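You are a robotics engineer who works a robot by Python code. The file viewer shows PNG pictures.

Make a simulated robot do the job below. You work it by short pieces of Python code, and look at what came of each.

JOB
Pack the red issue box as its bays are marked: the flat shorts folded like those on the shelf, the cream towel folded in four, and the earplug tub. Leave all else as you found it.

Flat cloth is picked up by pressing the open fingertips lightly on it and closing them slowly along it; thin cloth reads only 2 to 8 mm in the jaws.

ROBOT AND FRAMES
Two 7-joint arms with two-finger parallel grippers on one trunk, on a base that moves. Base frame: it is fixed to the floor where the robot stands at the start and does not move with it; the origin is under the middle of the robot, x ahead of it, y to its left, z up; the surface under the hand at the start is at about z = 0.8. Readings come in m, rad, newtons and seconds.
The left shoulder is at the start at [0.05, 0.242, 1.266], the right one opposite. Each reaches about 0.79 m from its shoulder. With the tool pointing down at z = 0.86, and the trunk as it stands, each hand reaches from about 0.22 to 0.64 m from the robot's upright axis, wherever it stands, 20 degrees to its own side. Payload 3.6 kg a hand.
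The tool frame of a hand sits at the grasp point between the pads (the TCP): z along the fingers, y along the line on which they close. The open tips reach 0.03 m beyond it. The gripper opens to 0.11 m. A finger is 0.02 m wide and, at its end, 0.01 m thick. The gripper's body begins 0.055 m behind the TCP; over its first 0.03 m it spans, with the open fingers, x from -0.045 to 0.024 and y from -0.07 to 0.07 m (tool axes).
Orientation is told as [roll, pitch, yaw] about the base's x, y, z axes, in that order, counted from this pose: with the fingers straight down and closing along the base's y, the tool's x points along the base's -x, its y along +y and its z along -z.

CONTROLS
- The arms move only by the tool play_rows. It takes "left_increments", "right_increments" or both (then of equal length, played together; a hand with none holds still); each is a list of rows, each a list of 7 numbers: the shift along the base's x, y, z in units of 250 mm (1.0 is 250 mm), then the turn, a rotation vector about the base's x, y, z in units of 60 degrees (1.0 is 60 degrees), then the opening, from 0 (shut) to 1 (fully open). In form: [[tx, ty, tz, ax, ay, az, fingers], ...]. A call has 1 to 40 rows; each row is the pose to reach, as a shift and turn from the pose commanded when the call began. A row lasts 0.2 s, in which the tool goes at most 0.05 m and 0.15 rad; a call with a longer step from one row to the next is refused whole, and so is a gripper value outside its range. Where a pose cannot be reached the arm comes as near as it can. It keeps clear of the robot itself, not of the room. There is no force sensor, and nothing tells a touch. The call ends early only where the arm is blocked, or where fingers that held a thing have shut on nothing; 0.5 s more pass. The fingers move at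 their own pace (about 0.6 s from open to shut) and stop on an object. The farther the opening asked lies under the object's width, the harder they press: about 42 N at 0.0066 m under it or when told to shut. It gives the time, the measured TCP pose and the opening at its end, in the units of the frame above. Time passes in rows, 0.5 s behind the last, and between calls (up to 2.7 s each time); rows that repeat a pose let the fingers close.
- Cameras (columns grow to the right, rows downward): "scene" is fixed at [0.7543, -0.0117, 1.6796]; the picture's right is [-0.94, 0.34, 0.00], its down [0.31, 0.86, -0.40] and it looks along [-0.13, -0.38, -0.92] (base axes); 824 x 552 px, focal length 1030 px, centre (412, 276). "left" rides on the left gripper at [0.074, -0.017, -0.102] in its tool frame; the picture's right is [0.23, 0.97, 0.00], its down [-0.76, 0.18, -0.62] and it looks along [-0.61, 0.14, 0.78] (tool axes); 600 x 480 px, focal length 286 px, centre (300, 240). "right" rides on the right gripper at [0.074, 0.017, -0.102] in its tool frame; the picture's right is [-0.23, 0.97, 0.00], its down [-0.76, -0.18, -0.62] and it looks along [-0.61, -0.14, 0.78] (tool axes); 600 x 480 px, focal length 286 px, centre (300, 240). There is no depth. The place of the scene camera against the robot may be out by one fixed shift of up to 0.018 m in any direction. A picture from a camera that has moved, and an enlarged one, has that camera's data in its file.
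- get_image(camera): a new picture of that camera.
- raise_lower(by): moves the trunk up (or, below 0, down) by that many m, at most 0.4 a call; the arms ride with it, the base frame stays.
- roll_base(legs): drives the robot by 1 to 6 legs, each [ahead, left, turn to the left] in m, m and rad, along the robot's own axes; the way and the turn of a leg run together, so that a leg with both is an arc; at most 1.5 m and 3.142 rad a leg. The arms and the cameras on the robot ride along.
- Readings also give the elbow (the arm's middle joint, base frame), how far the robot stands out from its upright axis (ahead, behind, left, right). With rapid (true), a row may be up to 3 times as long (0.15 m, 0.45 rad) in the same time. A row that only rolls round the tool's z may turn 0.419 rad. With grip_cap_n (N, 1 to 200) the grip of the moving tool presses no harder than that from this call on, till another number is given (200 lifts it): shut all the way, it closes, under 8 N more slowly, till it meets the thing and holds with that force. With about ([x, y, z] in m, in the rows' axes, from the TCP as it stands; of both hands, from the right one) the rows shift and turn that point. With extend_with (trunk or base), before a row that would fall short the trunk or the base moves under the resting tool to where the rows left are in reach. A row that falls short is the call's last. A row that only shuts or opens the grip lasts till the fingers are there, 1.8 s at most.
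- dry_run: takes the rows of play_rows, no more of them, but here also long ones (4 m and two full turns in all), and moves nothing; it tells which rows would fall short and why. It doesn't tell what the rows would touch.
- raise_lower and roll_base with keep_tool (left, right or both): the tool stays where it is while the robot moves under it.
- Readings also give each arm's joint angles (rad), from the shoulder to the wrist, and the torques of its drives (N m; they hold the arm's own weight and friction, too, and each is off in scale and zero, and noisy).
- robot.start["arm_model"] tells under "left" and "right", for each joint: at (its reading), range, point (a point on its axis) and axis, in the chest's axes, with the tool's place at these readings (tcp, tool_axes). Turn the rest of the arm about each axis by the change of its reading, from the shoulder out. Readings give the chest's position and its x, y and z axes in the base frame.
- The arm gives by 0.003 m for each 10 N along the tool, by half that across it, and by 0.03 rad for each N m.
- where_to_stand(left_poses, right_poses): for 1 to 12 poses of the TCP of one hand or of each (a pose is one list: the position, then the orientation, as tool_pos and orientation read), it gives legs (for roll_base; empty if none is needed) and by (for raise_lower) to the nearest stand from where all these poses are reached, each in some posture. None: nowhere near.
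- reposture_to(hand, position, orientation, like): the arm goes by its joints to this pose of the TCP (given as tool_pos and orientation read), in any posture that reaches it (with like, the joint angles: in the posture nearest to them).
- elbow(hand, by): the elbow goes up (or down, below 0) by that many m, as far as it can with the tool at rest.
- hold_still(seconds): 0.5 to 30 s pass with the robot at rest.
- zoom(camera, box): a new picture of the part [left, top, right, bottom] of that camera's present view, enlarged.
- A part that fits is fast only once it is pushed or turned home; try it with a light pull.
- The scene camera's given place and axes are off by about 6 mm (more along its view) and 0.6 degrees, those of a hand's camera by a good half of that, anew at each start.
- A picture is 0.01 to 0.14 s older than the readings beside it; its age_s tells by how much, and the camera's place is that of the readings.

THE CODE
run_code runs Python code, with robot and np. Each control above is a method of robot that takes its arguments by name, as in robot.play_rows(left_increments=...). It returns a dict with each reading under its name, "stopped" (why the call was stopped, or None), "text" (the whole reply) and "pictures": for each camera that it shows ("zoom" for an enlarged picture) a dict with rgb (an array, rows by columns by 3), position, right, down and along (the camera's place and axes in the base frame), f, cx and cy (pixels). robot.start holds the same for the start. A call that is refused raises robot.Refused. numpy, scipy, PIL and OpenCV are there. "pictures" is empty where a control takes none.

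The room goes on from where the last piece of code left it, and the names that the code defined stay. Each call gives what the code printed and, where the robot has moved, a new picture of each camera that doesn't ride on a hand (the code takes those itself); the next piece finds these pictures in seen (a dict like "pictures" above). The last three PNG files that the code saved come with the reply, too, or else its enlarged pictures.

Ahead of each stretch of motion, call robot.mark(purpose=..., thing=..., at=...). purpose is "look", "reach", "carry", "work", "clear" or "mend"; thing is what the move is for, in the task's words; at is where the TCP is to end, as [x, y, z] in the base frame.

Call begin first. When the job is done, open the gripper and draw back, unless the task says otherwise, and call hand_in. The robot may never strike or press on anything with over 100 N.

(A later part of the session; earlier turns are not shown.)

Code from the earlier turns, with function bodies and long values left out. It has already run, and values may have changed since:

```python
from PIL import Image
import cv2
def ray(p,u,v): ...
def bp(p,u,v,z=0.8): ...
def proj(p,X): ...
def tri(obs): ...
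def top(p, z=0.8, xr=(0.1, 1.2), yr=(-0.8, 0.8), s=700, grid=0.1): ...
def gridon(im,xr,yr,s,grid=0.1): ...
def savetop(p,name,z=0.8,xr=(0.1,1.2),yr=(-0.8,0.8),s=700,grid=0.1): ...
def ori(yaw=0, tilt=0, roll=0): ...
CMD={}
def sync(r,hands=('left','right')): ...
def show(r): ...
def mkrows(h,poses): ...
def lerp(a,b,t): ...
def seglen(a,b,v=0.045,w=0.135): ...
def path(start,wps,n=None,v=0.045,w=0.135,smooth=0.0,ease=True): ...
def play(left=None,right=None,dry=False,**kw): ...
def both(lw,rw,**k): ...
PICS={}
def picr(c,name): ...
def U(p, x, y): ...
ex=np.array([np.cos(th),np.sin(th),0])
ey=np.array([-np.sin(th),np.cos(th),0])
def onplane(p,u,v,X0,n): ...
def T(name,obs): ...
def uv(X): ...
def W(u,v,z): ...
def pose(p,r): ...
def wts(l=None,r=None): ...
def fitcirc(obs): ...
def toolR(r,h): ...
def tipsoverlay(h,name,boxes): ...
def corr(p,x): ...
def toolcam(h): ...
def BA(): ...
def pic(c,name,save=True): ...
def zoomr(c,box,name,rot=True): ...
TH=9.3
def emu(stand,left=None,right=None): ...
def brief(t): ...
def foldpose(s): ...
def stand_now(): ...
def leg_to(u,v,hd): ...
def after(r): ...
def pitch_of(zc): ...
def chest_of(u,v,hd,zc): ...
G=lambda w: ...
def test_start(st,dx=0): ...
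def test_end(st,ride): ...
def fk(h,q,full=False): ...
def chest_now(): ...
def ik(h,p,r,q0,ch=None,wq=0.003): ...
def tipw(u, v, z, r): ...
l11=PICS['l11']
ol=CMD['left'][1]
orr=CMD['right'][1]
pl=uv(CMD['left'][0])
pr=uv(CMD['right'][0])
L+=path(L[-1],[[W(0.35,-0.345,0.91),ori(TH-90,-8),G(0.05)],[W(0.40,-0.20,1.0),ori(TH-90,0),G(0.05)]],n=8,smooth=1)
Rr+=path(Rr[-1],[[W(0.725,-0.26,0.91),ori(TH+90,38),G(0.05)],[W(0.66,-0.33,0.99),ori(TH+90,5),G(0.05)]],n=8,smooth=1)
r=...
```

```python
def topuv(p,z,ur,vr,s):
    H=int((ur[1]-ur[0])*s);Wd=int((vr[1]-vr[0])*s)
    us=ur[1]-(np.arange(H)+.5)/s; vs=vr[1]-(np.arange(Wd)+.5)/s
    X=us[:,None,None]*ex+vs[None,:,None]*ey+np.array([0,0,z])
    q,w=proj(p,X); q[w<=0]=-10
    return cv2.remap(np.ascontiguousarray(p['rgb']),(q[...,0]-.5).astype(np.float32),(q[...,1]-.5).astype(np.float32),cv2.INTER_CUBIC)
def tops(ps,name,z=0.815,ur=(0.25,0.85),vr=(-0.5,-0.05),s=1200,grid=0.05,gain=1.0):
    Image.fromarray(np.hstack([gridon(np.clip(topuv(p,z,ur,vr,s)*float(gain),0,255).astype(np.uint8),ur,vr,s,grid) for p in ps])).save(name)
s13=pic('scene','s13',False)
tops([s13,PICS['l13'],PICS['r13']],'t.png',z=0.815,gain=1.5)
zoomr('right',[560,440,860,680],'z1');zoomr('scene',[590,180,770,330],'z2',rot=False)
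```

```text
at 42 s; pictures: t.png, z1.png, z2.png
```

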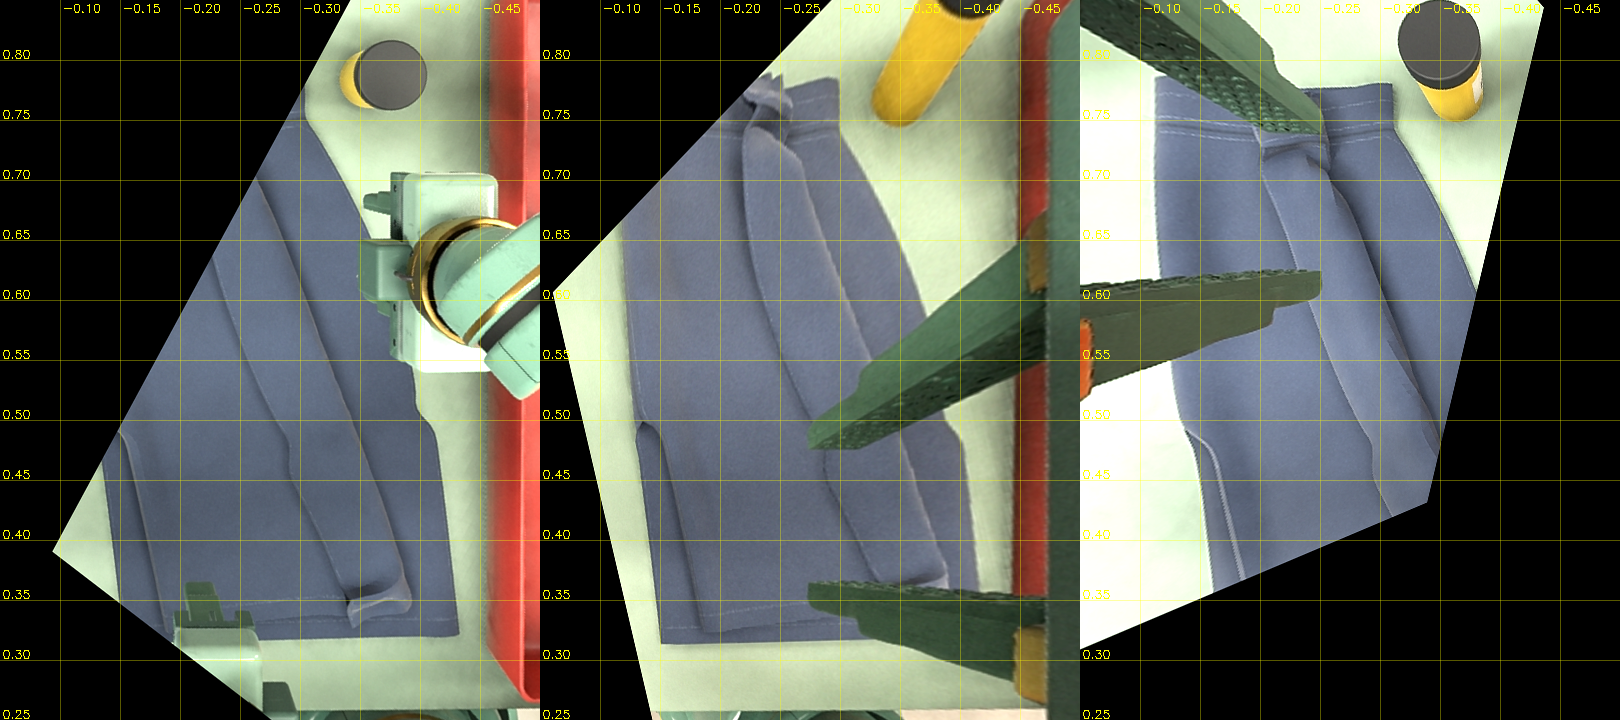

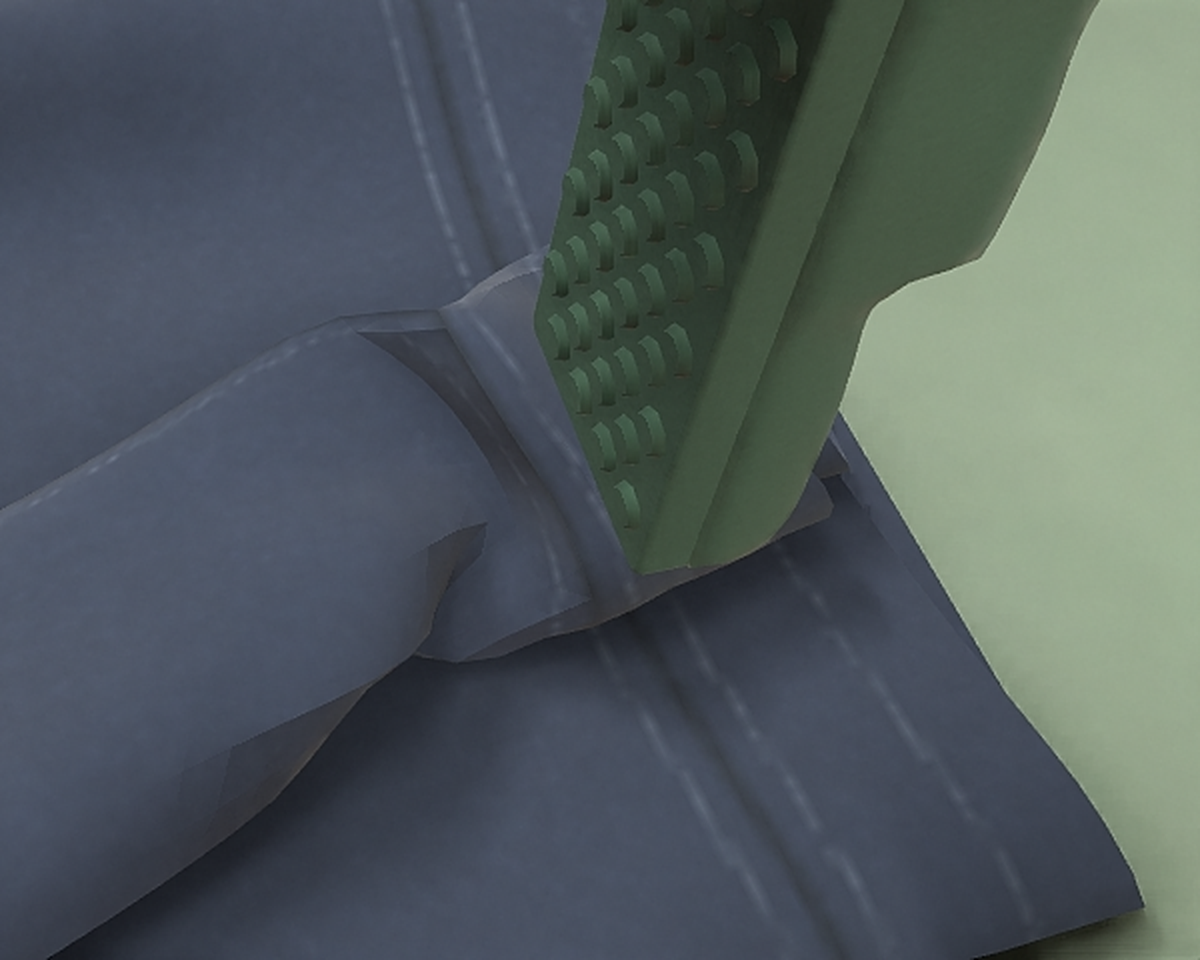

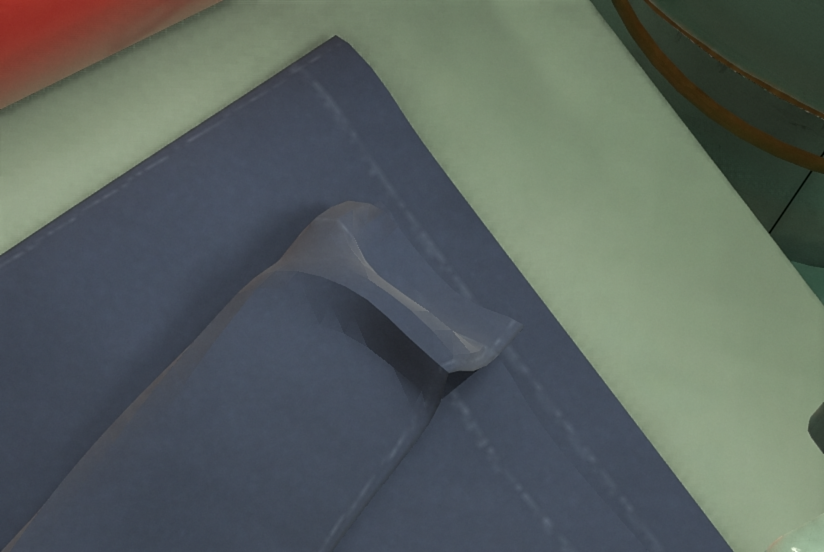

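```python
l13,r13=PICS['l13'],PICS['r13']
def TT(n,obs):
    X,e=tri(obs); print(n,uv(X),np.round(e,4)); return X
TT('notch band',[(s13,597,394),U(l13,492,541),U(r13,176,791)])
TT('notch band sc+r',[(s13,597,394),U(r13,176,791)])
TT('crotch',[U(l13,352,816),U(r13,271,511)])
TT('bottom waist corner',[U(l13,88,439),U(r13,846,665)])
TT('bottom waist low',[U(l13,140,449),U(r13,778,686),(s13,310,537)])
TT('bottom notch',[U(l13,530,412),(s13,509,308)])
zoomr('scene',[480,280,700,480],'z1',rot=False)
zoomr('right',[0,660,360,948],'z2')
zoomr('left',[0,440,400,760],'z3')
```

```text
notch band [ 0.482 -0.29   0.815] [0.003  0.0083 0.0054]
notch band sc+r [ 0.479 -0.293  0.814] [0.0011 0.0011]
crotch [ 0.495 -0.137  0.817] [0.0026 0.0026]
bottom waist corner [ 0.788 -0.304  0.808] [0.0038 0.0038]
bottom waist low [ 0.75  -0.305  0.805] [0.0027 0.0032 0.0015]
bottom notch [ 0.502 -0.401  0.803] [0.0007 0.0007]
at 42 s; pictures: z1.png, z2.png, z3.png
```

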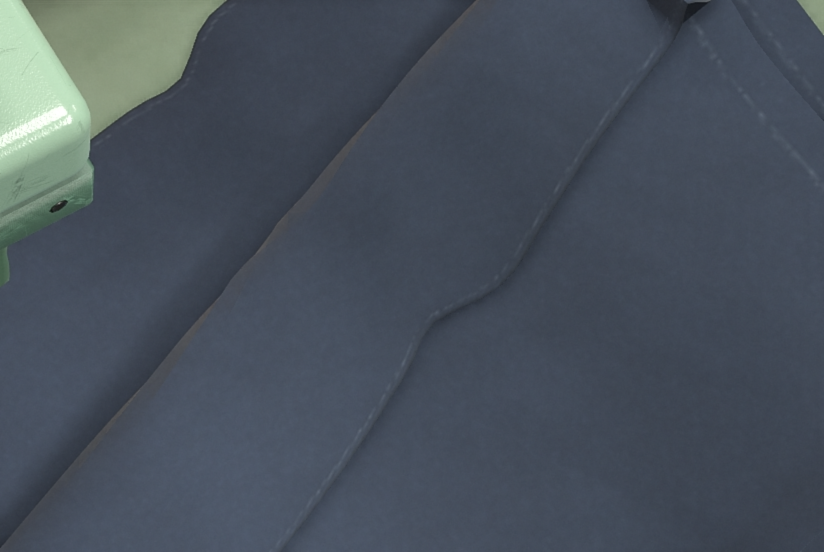

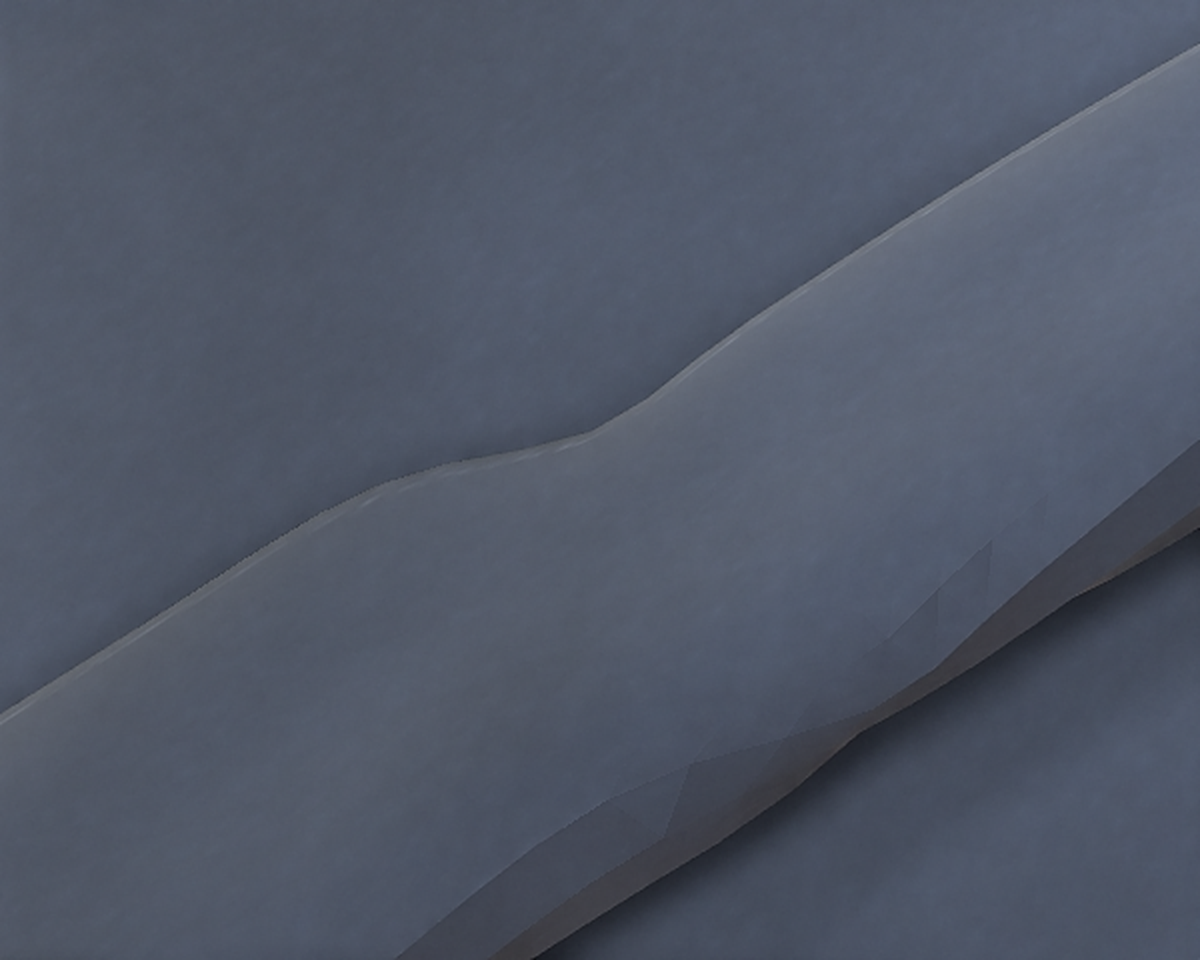

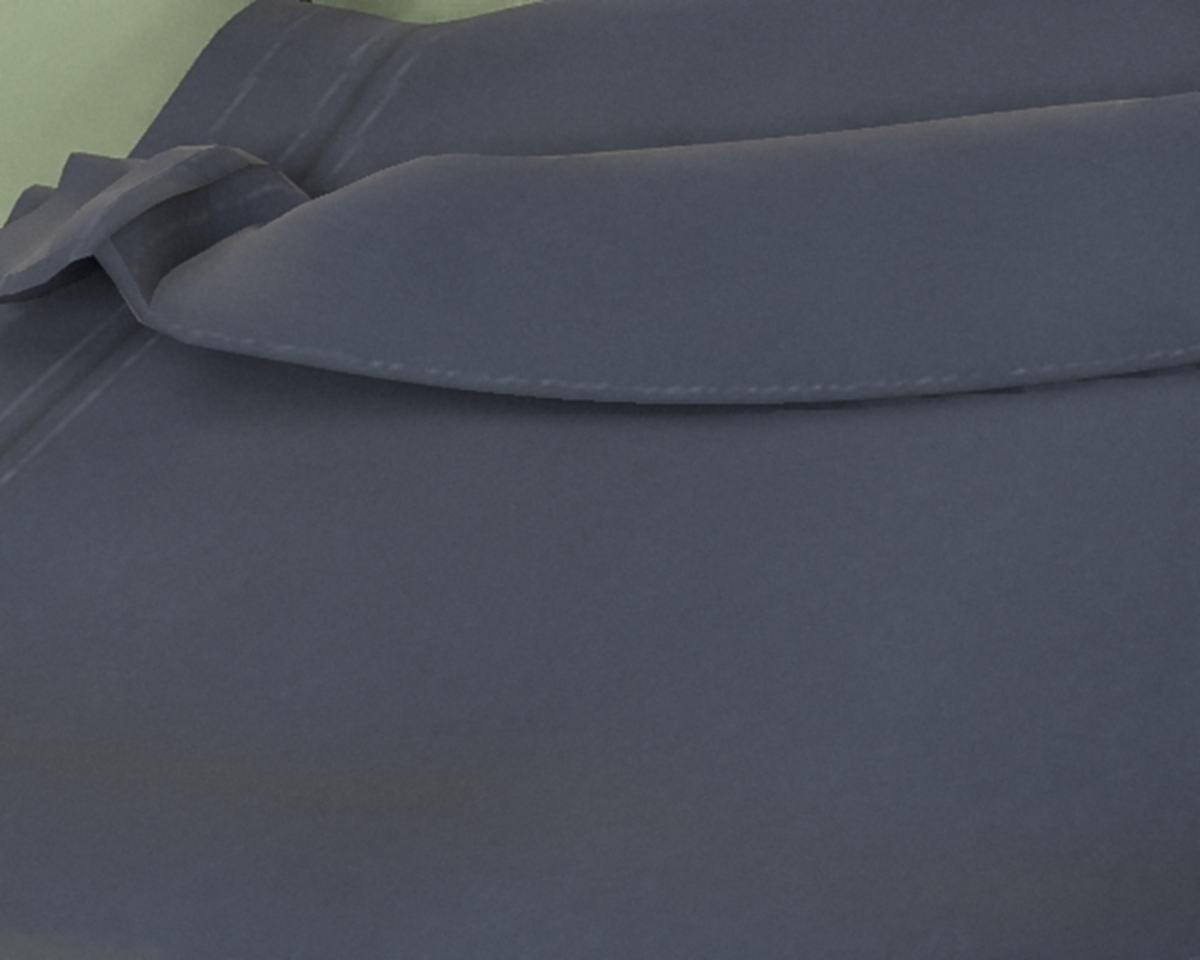

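```python
ol=ori(TH-70); orr=ori(TH+105)
L,Rr=both([[W(0.412,-0.255,0.87),ol,G(0.09)],[W(0.42,-0.277,0.8415),ol,G(0.09)]],[[W(0.635,-0.20,0.92),orr,G(0.075)],[W(0.633,-0.187,0.865),orr,G(0.075)],[W(0.636,-0.196,0.8435),orr,G(0.075)]],v=0.03,smooth=0.6)
L+=path(L[-1],[[W(0.437,-0.324,0.8415),ol,G(0.09)]],n=5,ease=False)
Rr+=path(Rr[-1],[[W(0.651,-0.243,0.8435),orr,G(0.075)]],n=5,ease=False)
r=play(L,Rr,dry=True)
if 'every row' in r['text']:
    robot.mark(purpose='mend',thing='the flat shorts',at=list(map(float,L[-1][0])))
    r=play(L,Rr)
    picr('left','l14');picr('right','r14')
```

```text
every row is in reach
stopped: None clock 45.0
  left [0.4828, -0.2494, 0.842] [ -0.1  -0.1 -60.8] w 0.0896 cmd [ 0.4836 -0.2491  0.8415] elb [0.2721, -0.051, 1.0129] q [1.44, -0.237, -1.527, 1.51, 1.916, -2.056, 0.483]
  right [0.6808, -0.1344, 0.8445] [-1.000e-01  1.000e-01  1.141e+02] w 0.0733 cmd [ 0.6817 -0.1346  0.8435] elb [0.6749, -0.4237, 1.034] q [1.459, 0.649, -1.309, 1.468, 1.941, -1.953, 0.295]
  base [0.1356, -0.4296, 0.867] chest [0.1873, -0.3697, 1.1174] [-0.231, 0.532]
at 46 s; pictures: scene, l14.png, r14.png
```

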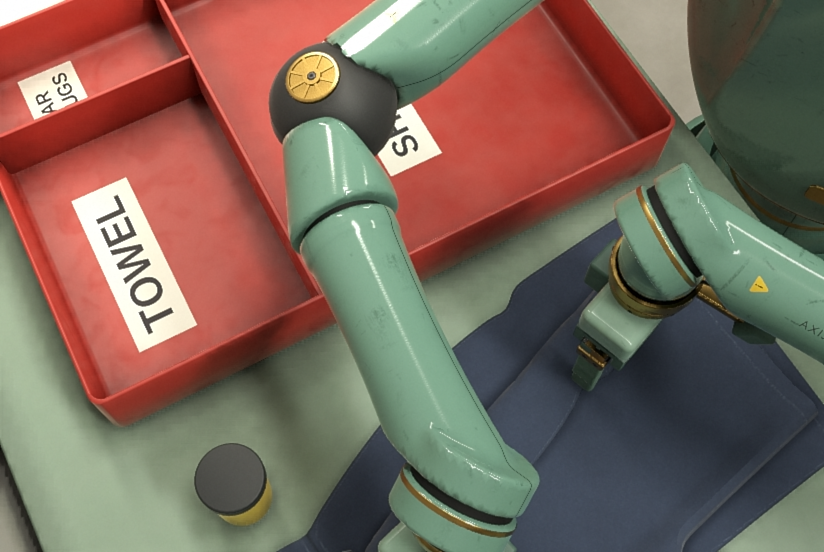

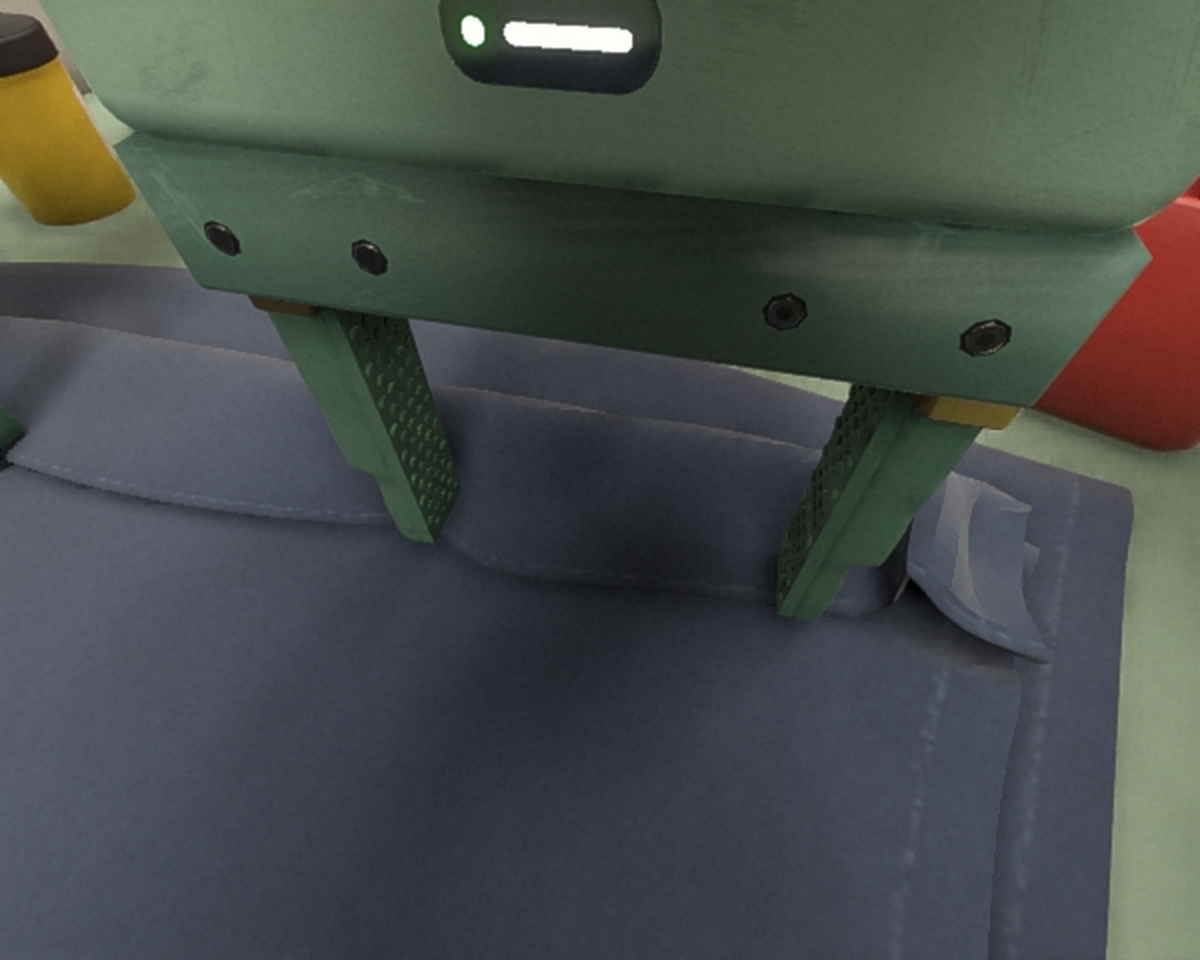

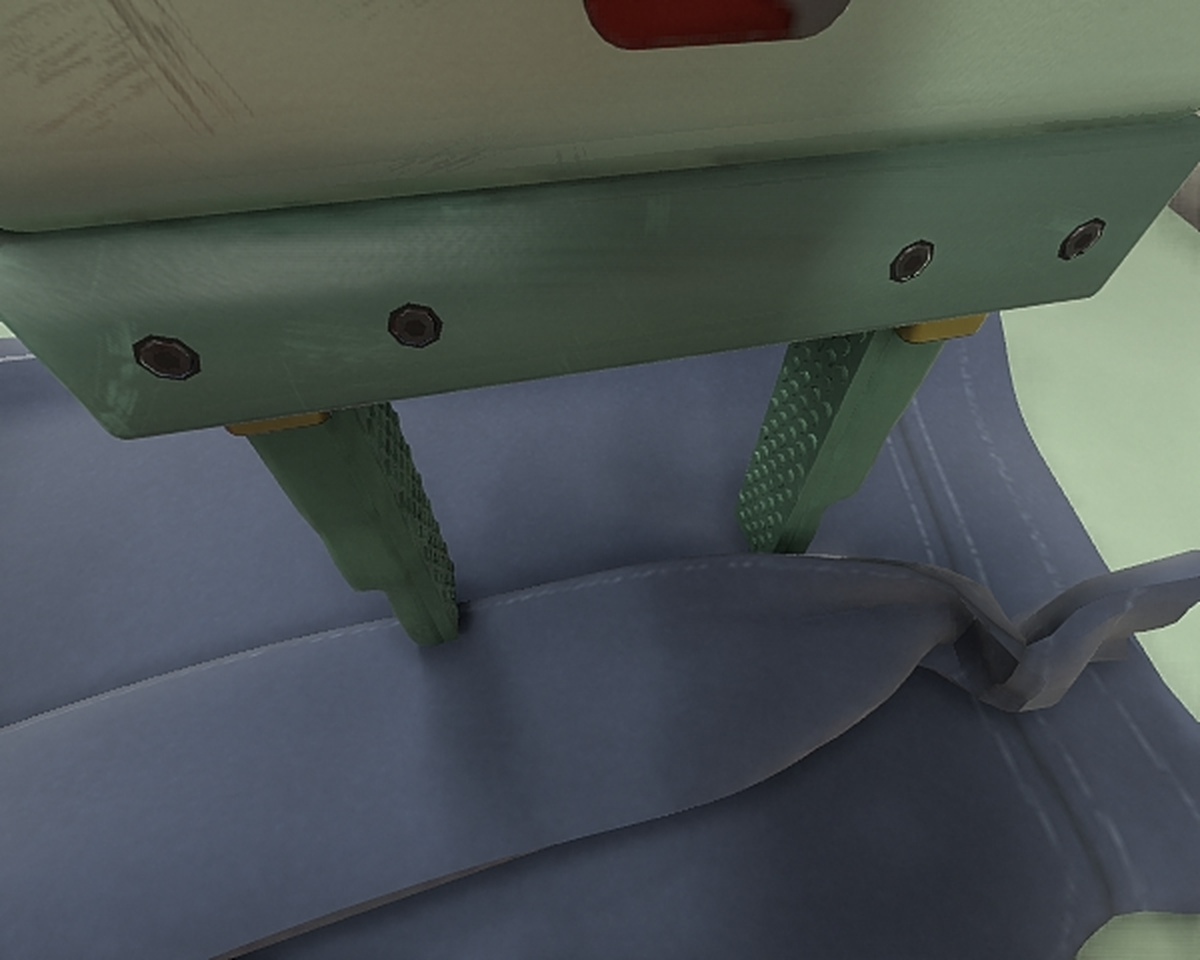

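```python
s14=pic('scene','s14',False)
tops([s14,PICS['l14'],PICS['r14']],'t.png',z=0.815,gain=1.5)
```

```text
at 46 s; pictures: t.png
```

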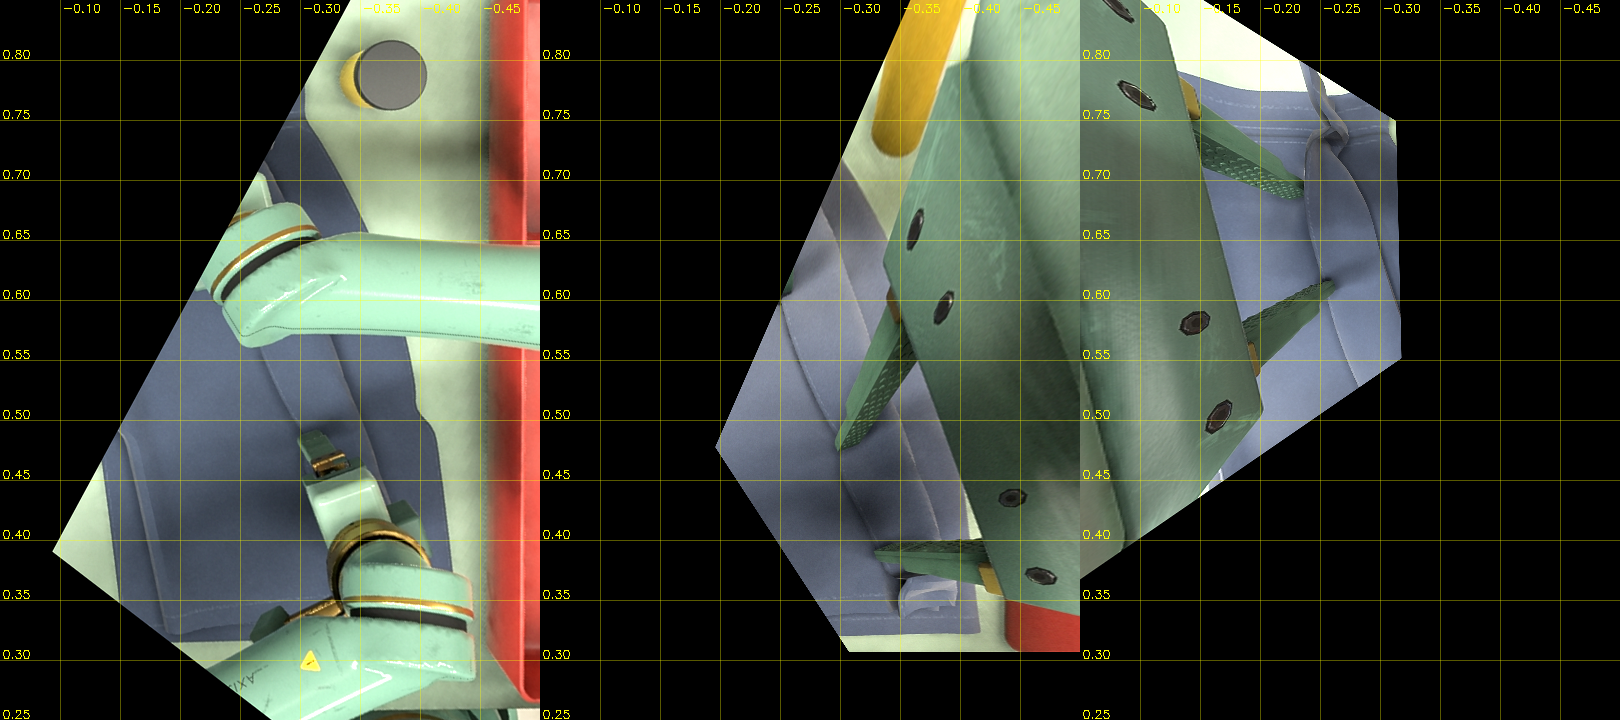

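```python
ol=CMD['left'][1]; orr=CMD['right'][1]
L=path(CMD['left'],[[W(0.449,-0.362,0.843),ol,G(0.09)],[W(0.458,-0.392,0.848),ol,G(0.09)]],n=7,ease=False)
Rr=path(CMD['right'],[[W(0.663,-0.281,0.8445),orr,G(0.075)],[W(0.672,-0.311,0.849),orr,G(0.075)]],n=7,ease=False)
r=play(L,Rr,dry=True)
if 'every row' in r['text']:
    robot.mark(purpose='mend',thing='the flat shorts',at=list(map(float,L[-1][0])))
    r=play(L,Rr)
    picr('left','l15');picr('right','r15')
```

```text
left hand would fall short: row 6, 7 (row 6: joint 2 at its end (1 is at the shoulder); short by 0.007 m and 0.0 rad; no clear posture reaches the last pose from here; it does with the base -0.071 m ahead and -0.071 to the left; it does with the tool turned by [-0.07, -0.244, 0.0] rad about the base axes; with extend_with the robot looks for a place from which the rows are in reach)
at 46 s; pictures: scene
```

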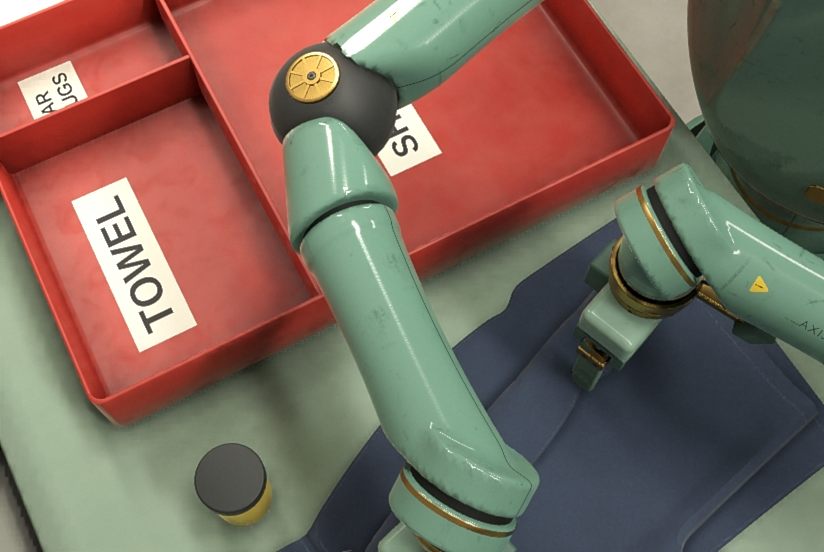

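```python
o1=ori(TH-70,6);o2=ori(TH-70,14)
L=path(CMD['left'],[[tipw(0.449,-0.362,0.814,o1),o1,G(0.09)],[tipw(0.458,-0.392,0.820,o2),o2,G(0.09)]],n=7,ease=False,w=1)
r=play(L,Rr,dry=True)
if 'every row' in r['text']:
    robot.mark(purpose='mend',thing='the flat shorts',at=list(map(float,L[-1][0])))
    r=play(L,Rr)
    picr('left','l15');picr('right','r15')
```

```text
every row is in reach
stopped: None clock 47.6
  left [0.5117, -0.3071, 0.8501] [  0.2 -13.9 -60.8] w 0.0896 cmd [ 0.5118 -0.3065  0.8491] elb [0.2748, -0.0779, 0.988] q [1.326, -0.304, -1.433, 1.468, 1.745, -1.876, 0.361]
  right [0.7123, -0.1985, 0.8498] [  0.    0.  114.1] w 0.0733 cmd [ 0.7134 -0.1983  0.849 ] elb [0.688, -0.487, 1.041] q [1.426, 0.855, -1.278, 1.609, 1.967, -1.943, 0.227]
  base [0.1356, -0.4296, 0.867] chest [0.1873, -0.3699, 1.1174] [-0.231, 0.532]
at 48 s; pictures: scene, l15.png, r15.png
```

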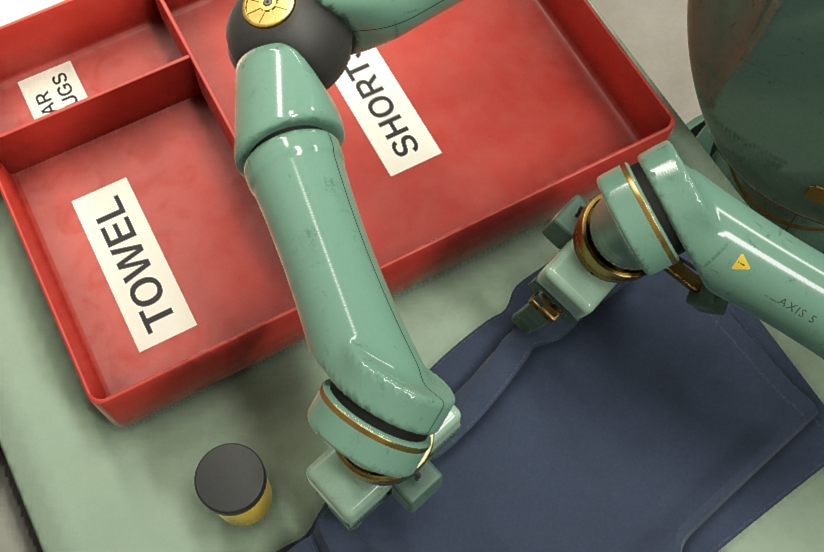

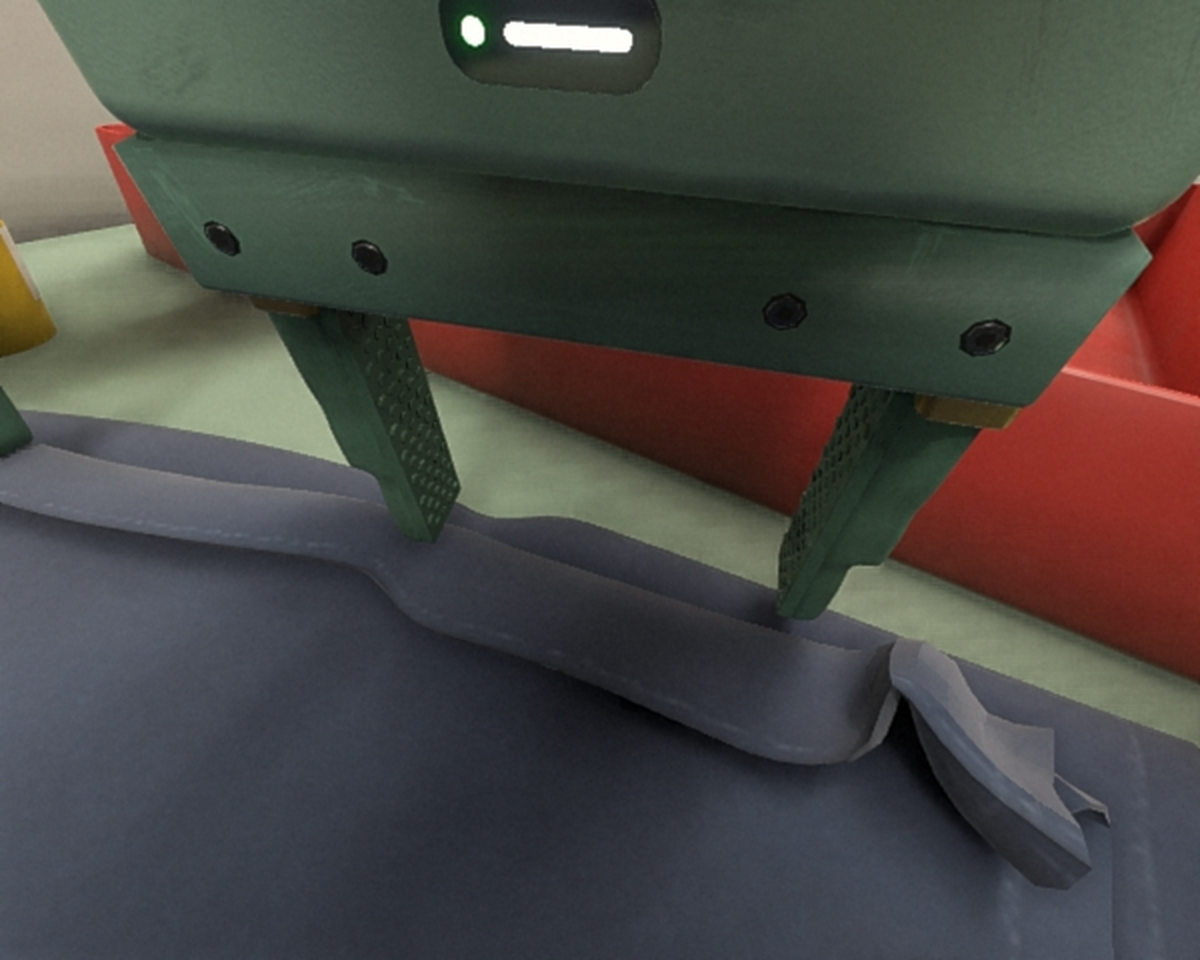

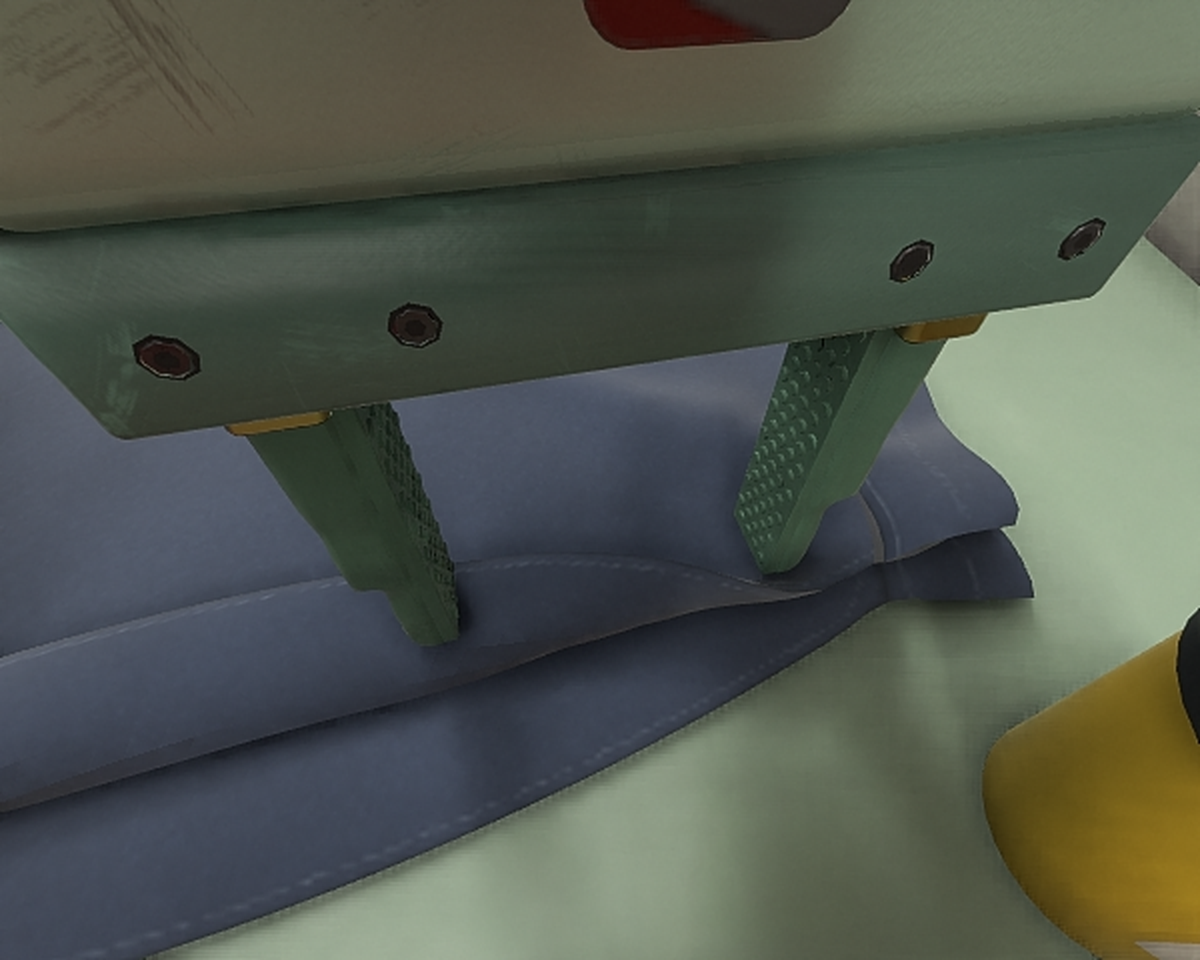

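```python
L,Rr=both([[W(0.458,-0.392,0.88),ori(TH-70,12),G(0.09)],[W(0.42,-0.26,0.96),ori(TH-85,0),G(0.06)]],[[W(0.672,-0.313,0.875),ori(TH+105),G(0.075)],[W(0.69,-0.285,0.89),ori(TH+110),G(0.03)]],v=0.035,smooth=0.6)
r=play(L,Rr,dry=True)
if 'every row' in r['text']:
    robot.mark(purpose='clear',thing='the flat shorts',at=list(map(float,L[-1][0])))
    r=play(L,Rr)
    picr('left','l16');picr('right','r16')
```

```text
every row is in reach
stopped: None clock 49.7
  left [0.4555, -0.1888, 0.9609] [  0.1  -0.3 -75.4] w 0.0595 cmd [ 0.4565 -0.1887  0.96  ] elb [0.25, 0.0071, 1.0908] q [1.698, -0.058, -1.367, 1.695, 2.302, -2.236, 0.347]
  right [0.7257, -0.1698, 0.8906] [1.000e-01 1.000e-01 1.196e+02] w 0.0302 cmd [ 0.727  -0.1697  0.89  ] elb [0.6882, -0.4561, 1.059] q [1.529, 0.768, -1.271, 1.477, 2.065, -2.054, 0.145]
  base [0.1356, -0.4296, 0.867] chest [0.1874, -0.3699, 1.1174] [-0.231, 0.532]
at 50 s; pictures: scene, l16.png, r16.png
```

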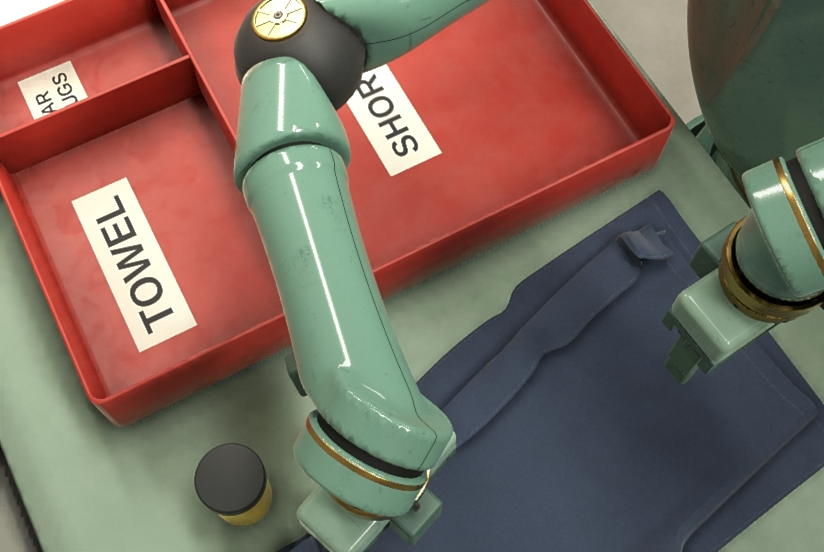

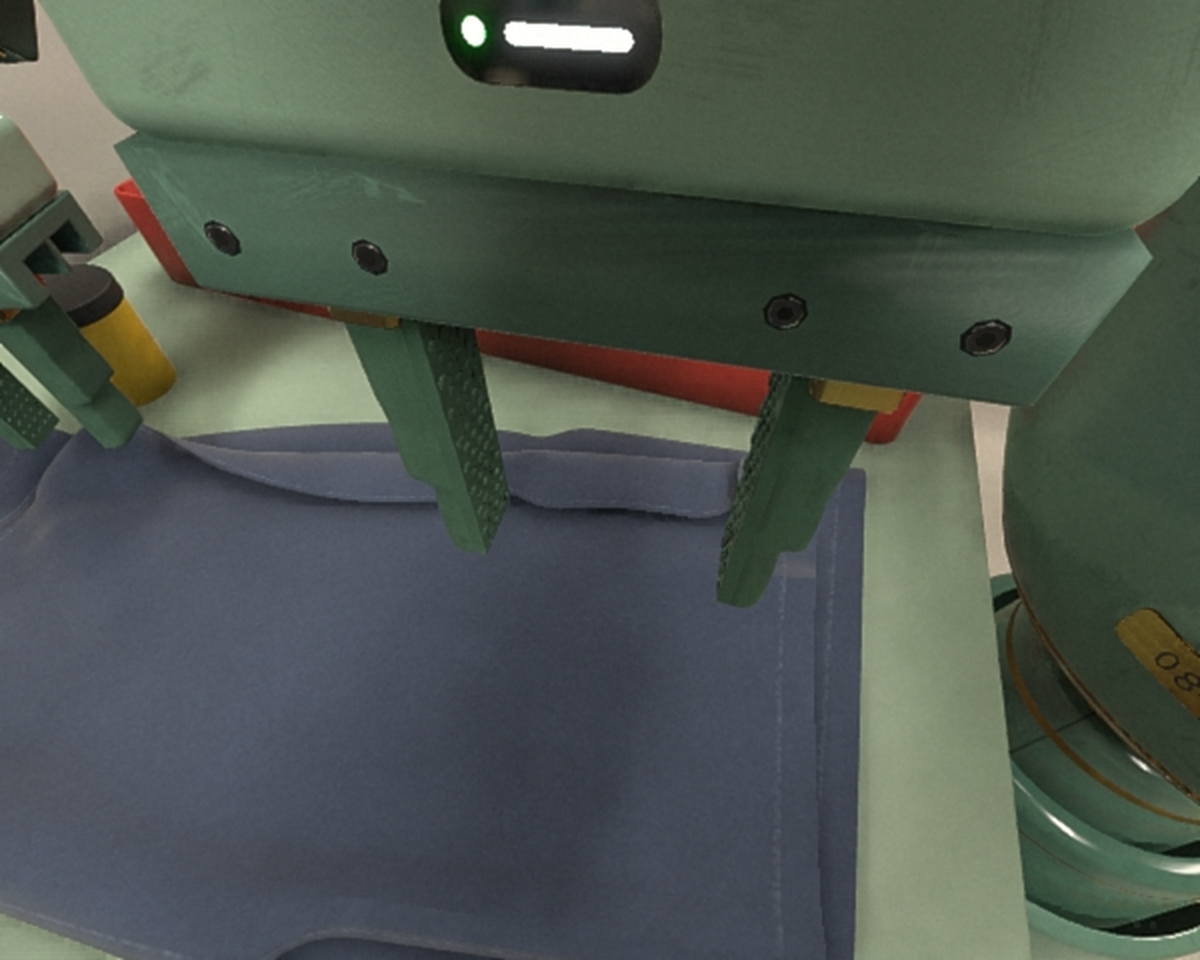

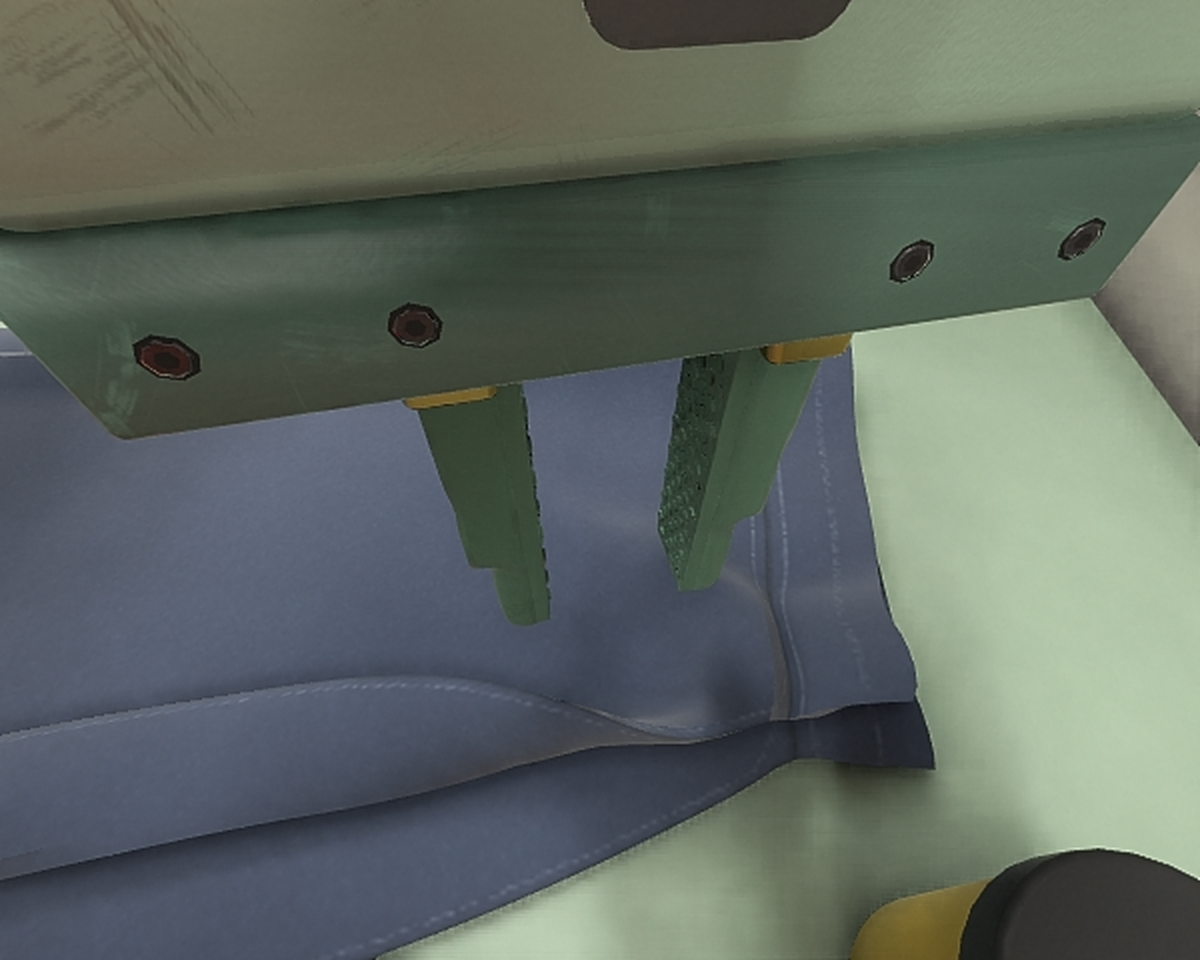

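```python
s16=pic('scene','s16',False)
tops([s16,PICS['l16'],PICS['r16']],'t.png',z=0.818,gain=1.5,vr=(-0.5,-0.2),s=1600)
zoomr('scene',[560,180,720,320],'z2',rot=False)
```

```text
at 50 s; pictures: t.png, z2.png
```

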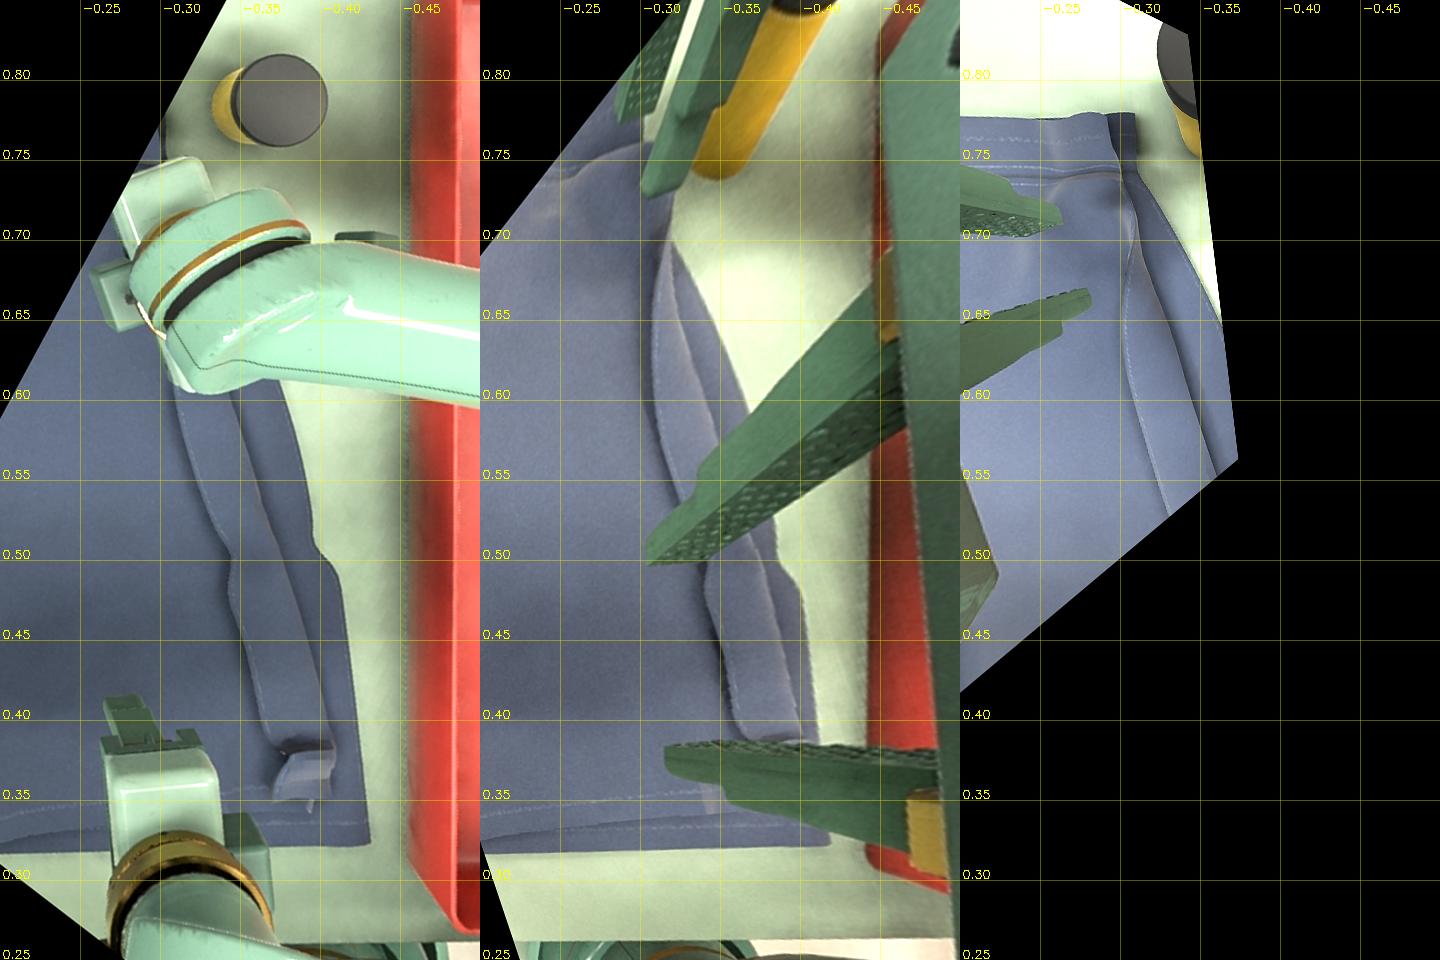

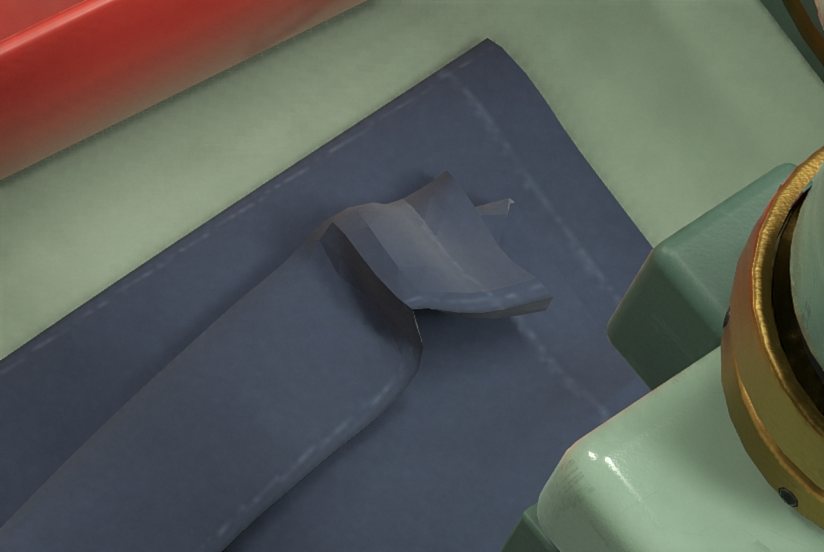

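```python
orr=ori(TH+107)
o0=ori(TH-75,10);o1=ori(TH-75,16);o2=ori(TH-75,22)
L,Rr=both([[tipw(0.40,-0.318,0.835,o0),o0,G(0.08)],[tipw(0.402,-0.333,0.8115,o0),o0,G(0.08)]],[[W(0.60,-0.272,0.875),orr,G(0.075)],[W(0.588,-0.282,0.8415),orr,G(0.075)]],v=0.03,smooth=0.5)
L+=path(L[-1],[[tipw(0.411,-0.385,0.813,o1),o1,G(0.08)],[tipw(0.416,-0.418,0.818,o2),o2,G(0.08)]],n=8,ease=False,w=1)
Rr+=path(Rr[-1],[[W(0.602,-0.335,0.842),orr,G(0.075)],[W(0.611,-0.368,0.846),orr,G(0.075)]],n=8,ease=False)
r=play(L,Rr,dry=True)
if 'every row' in r['text']:
    robot.mark(purpose='mend',thing='the flat shorts',at=list(map(float,L[-1][0])))
    r=play(L,Rr)
    picr('left','l17');picr('right','r17')
```

```text
every row is in reach
stopped: None clock 53.9
  left [0.4727, -0.336, 0.8466] [  0.  -22.  -65.5] w 0.0786 cmd [ 0.4735 -0.335   0.8458] elb [0.2471, -0.073, 0.945] q [1.175, -0.22, -1.401, 1.686, 1.662, -1.854, 0.339]
  right [0.6618, -0.2645, 0.8467] [-2.000e-01  1.000e-01  1.164e+02] w 0.0754 cmd [ 0.6624 -0.2644  0.846 ] elb [0.6881, -0.553, 1.0492] q [1.375, 1.065, -1.312, 1.984, 1.946, -1.883, 0.337]
  base [0.1356, -0.4296, 0.867] chest [0.1874, -0.37, 1.1172] [-0.231, 0.532]
at 54 s; pictures: scene, l17.png, r17.png
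```

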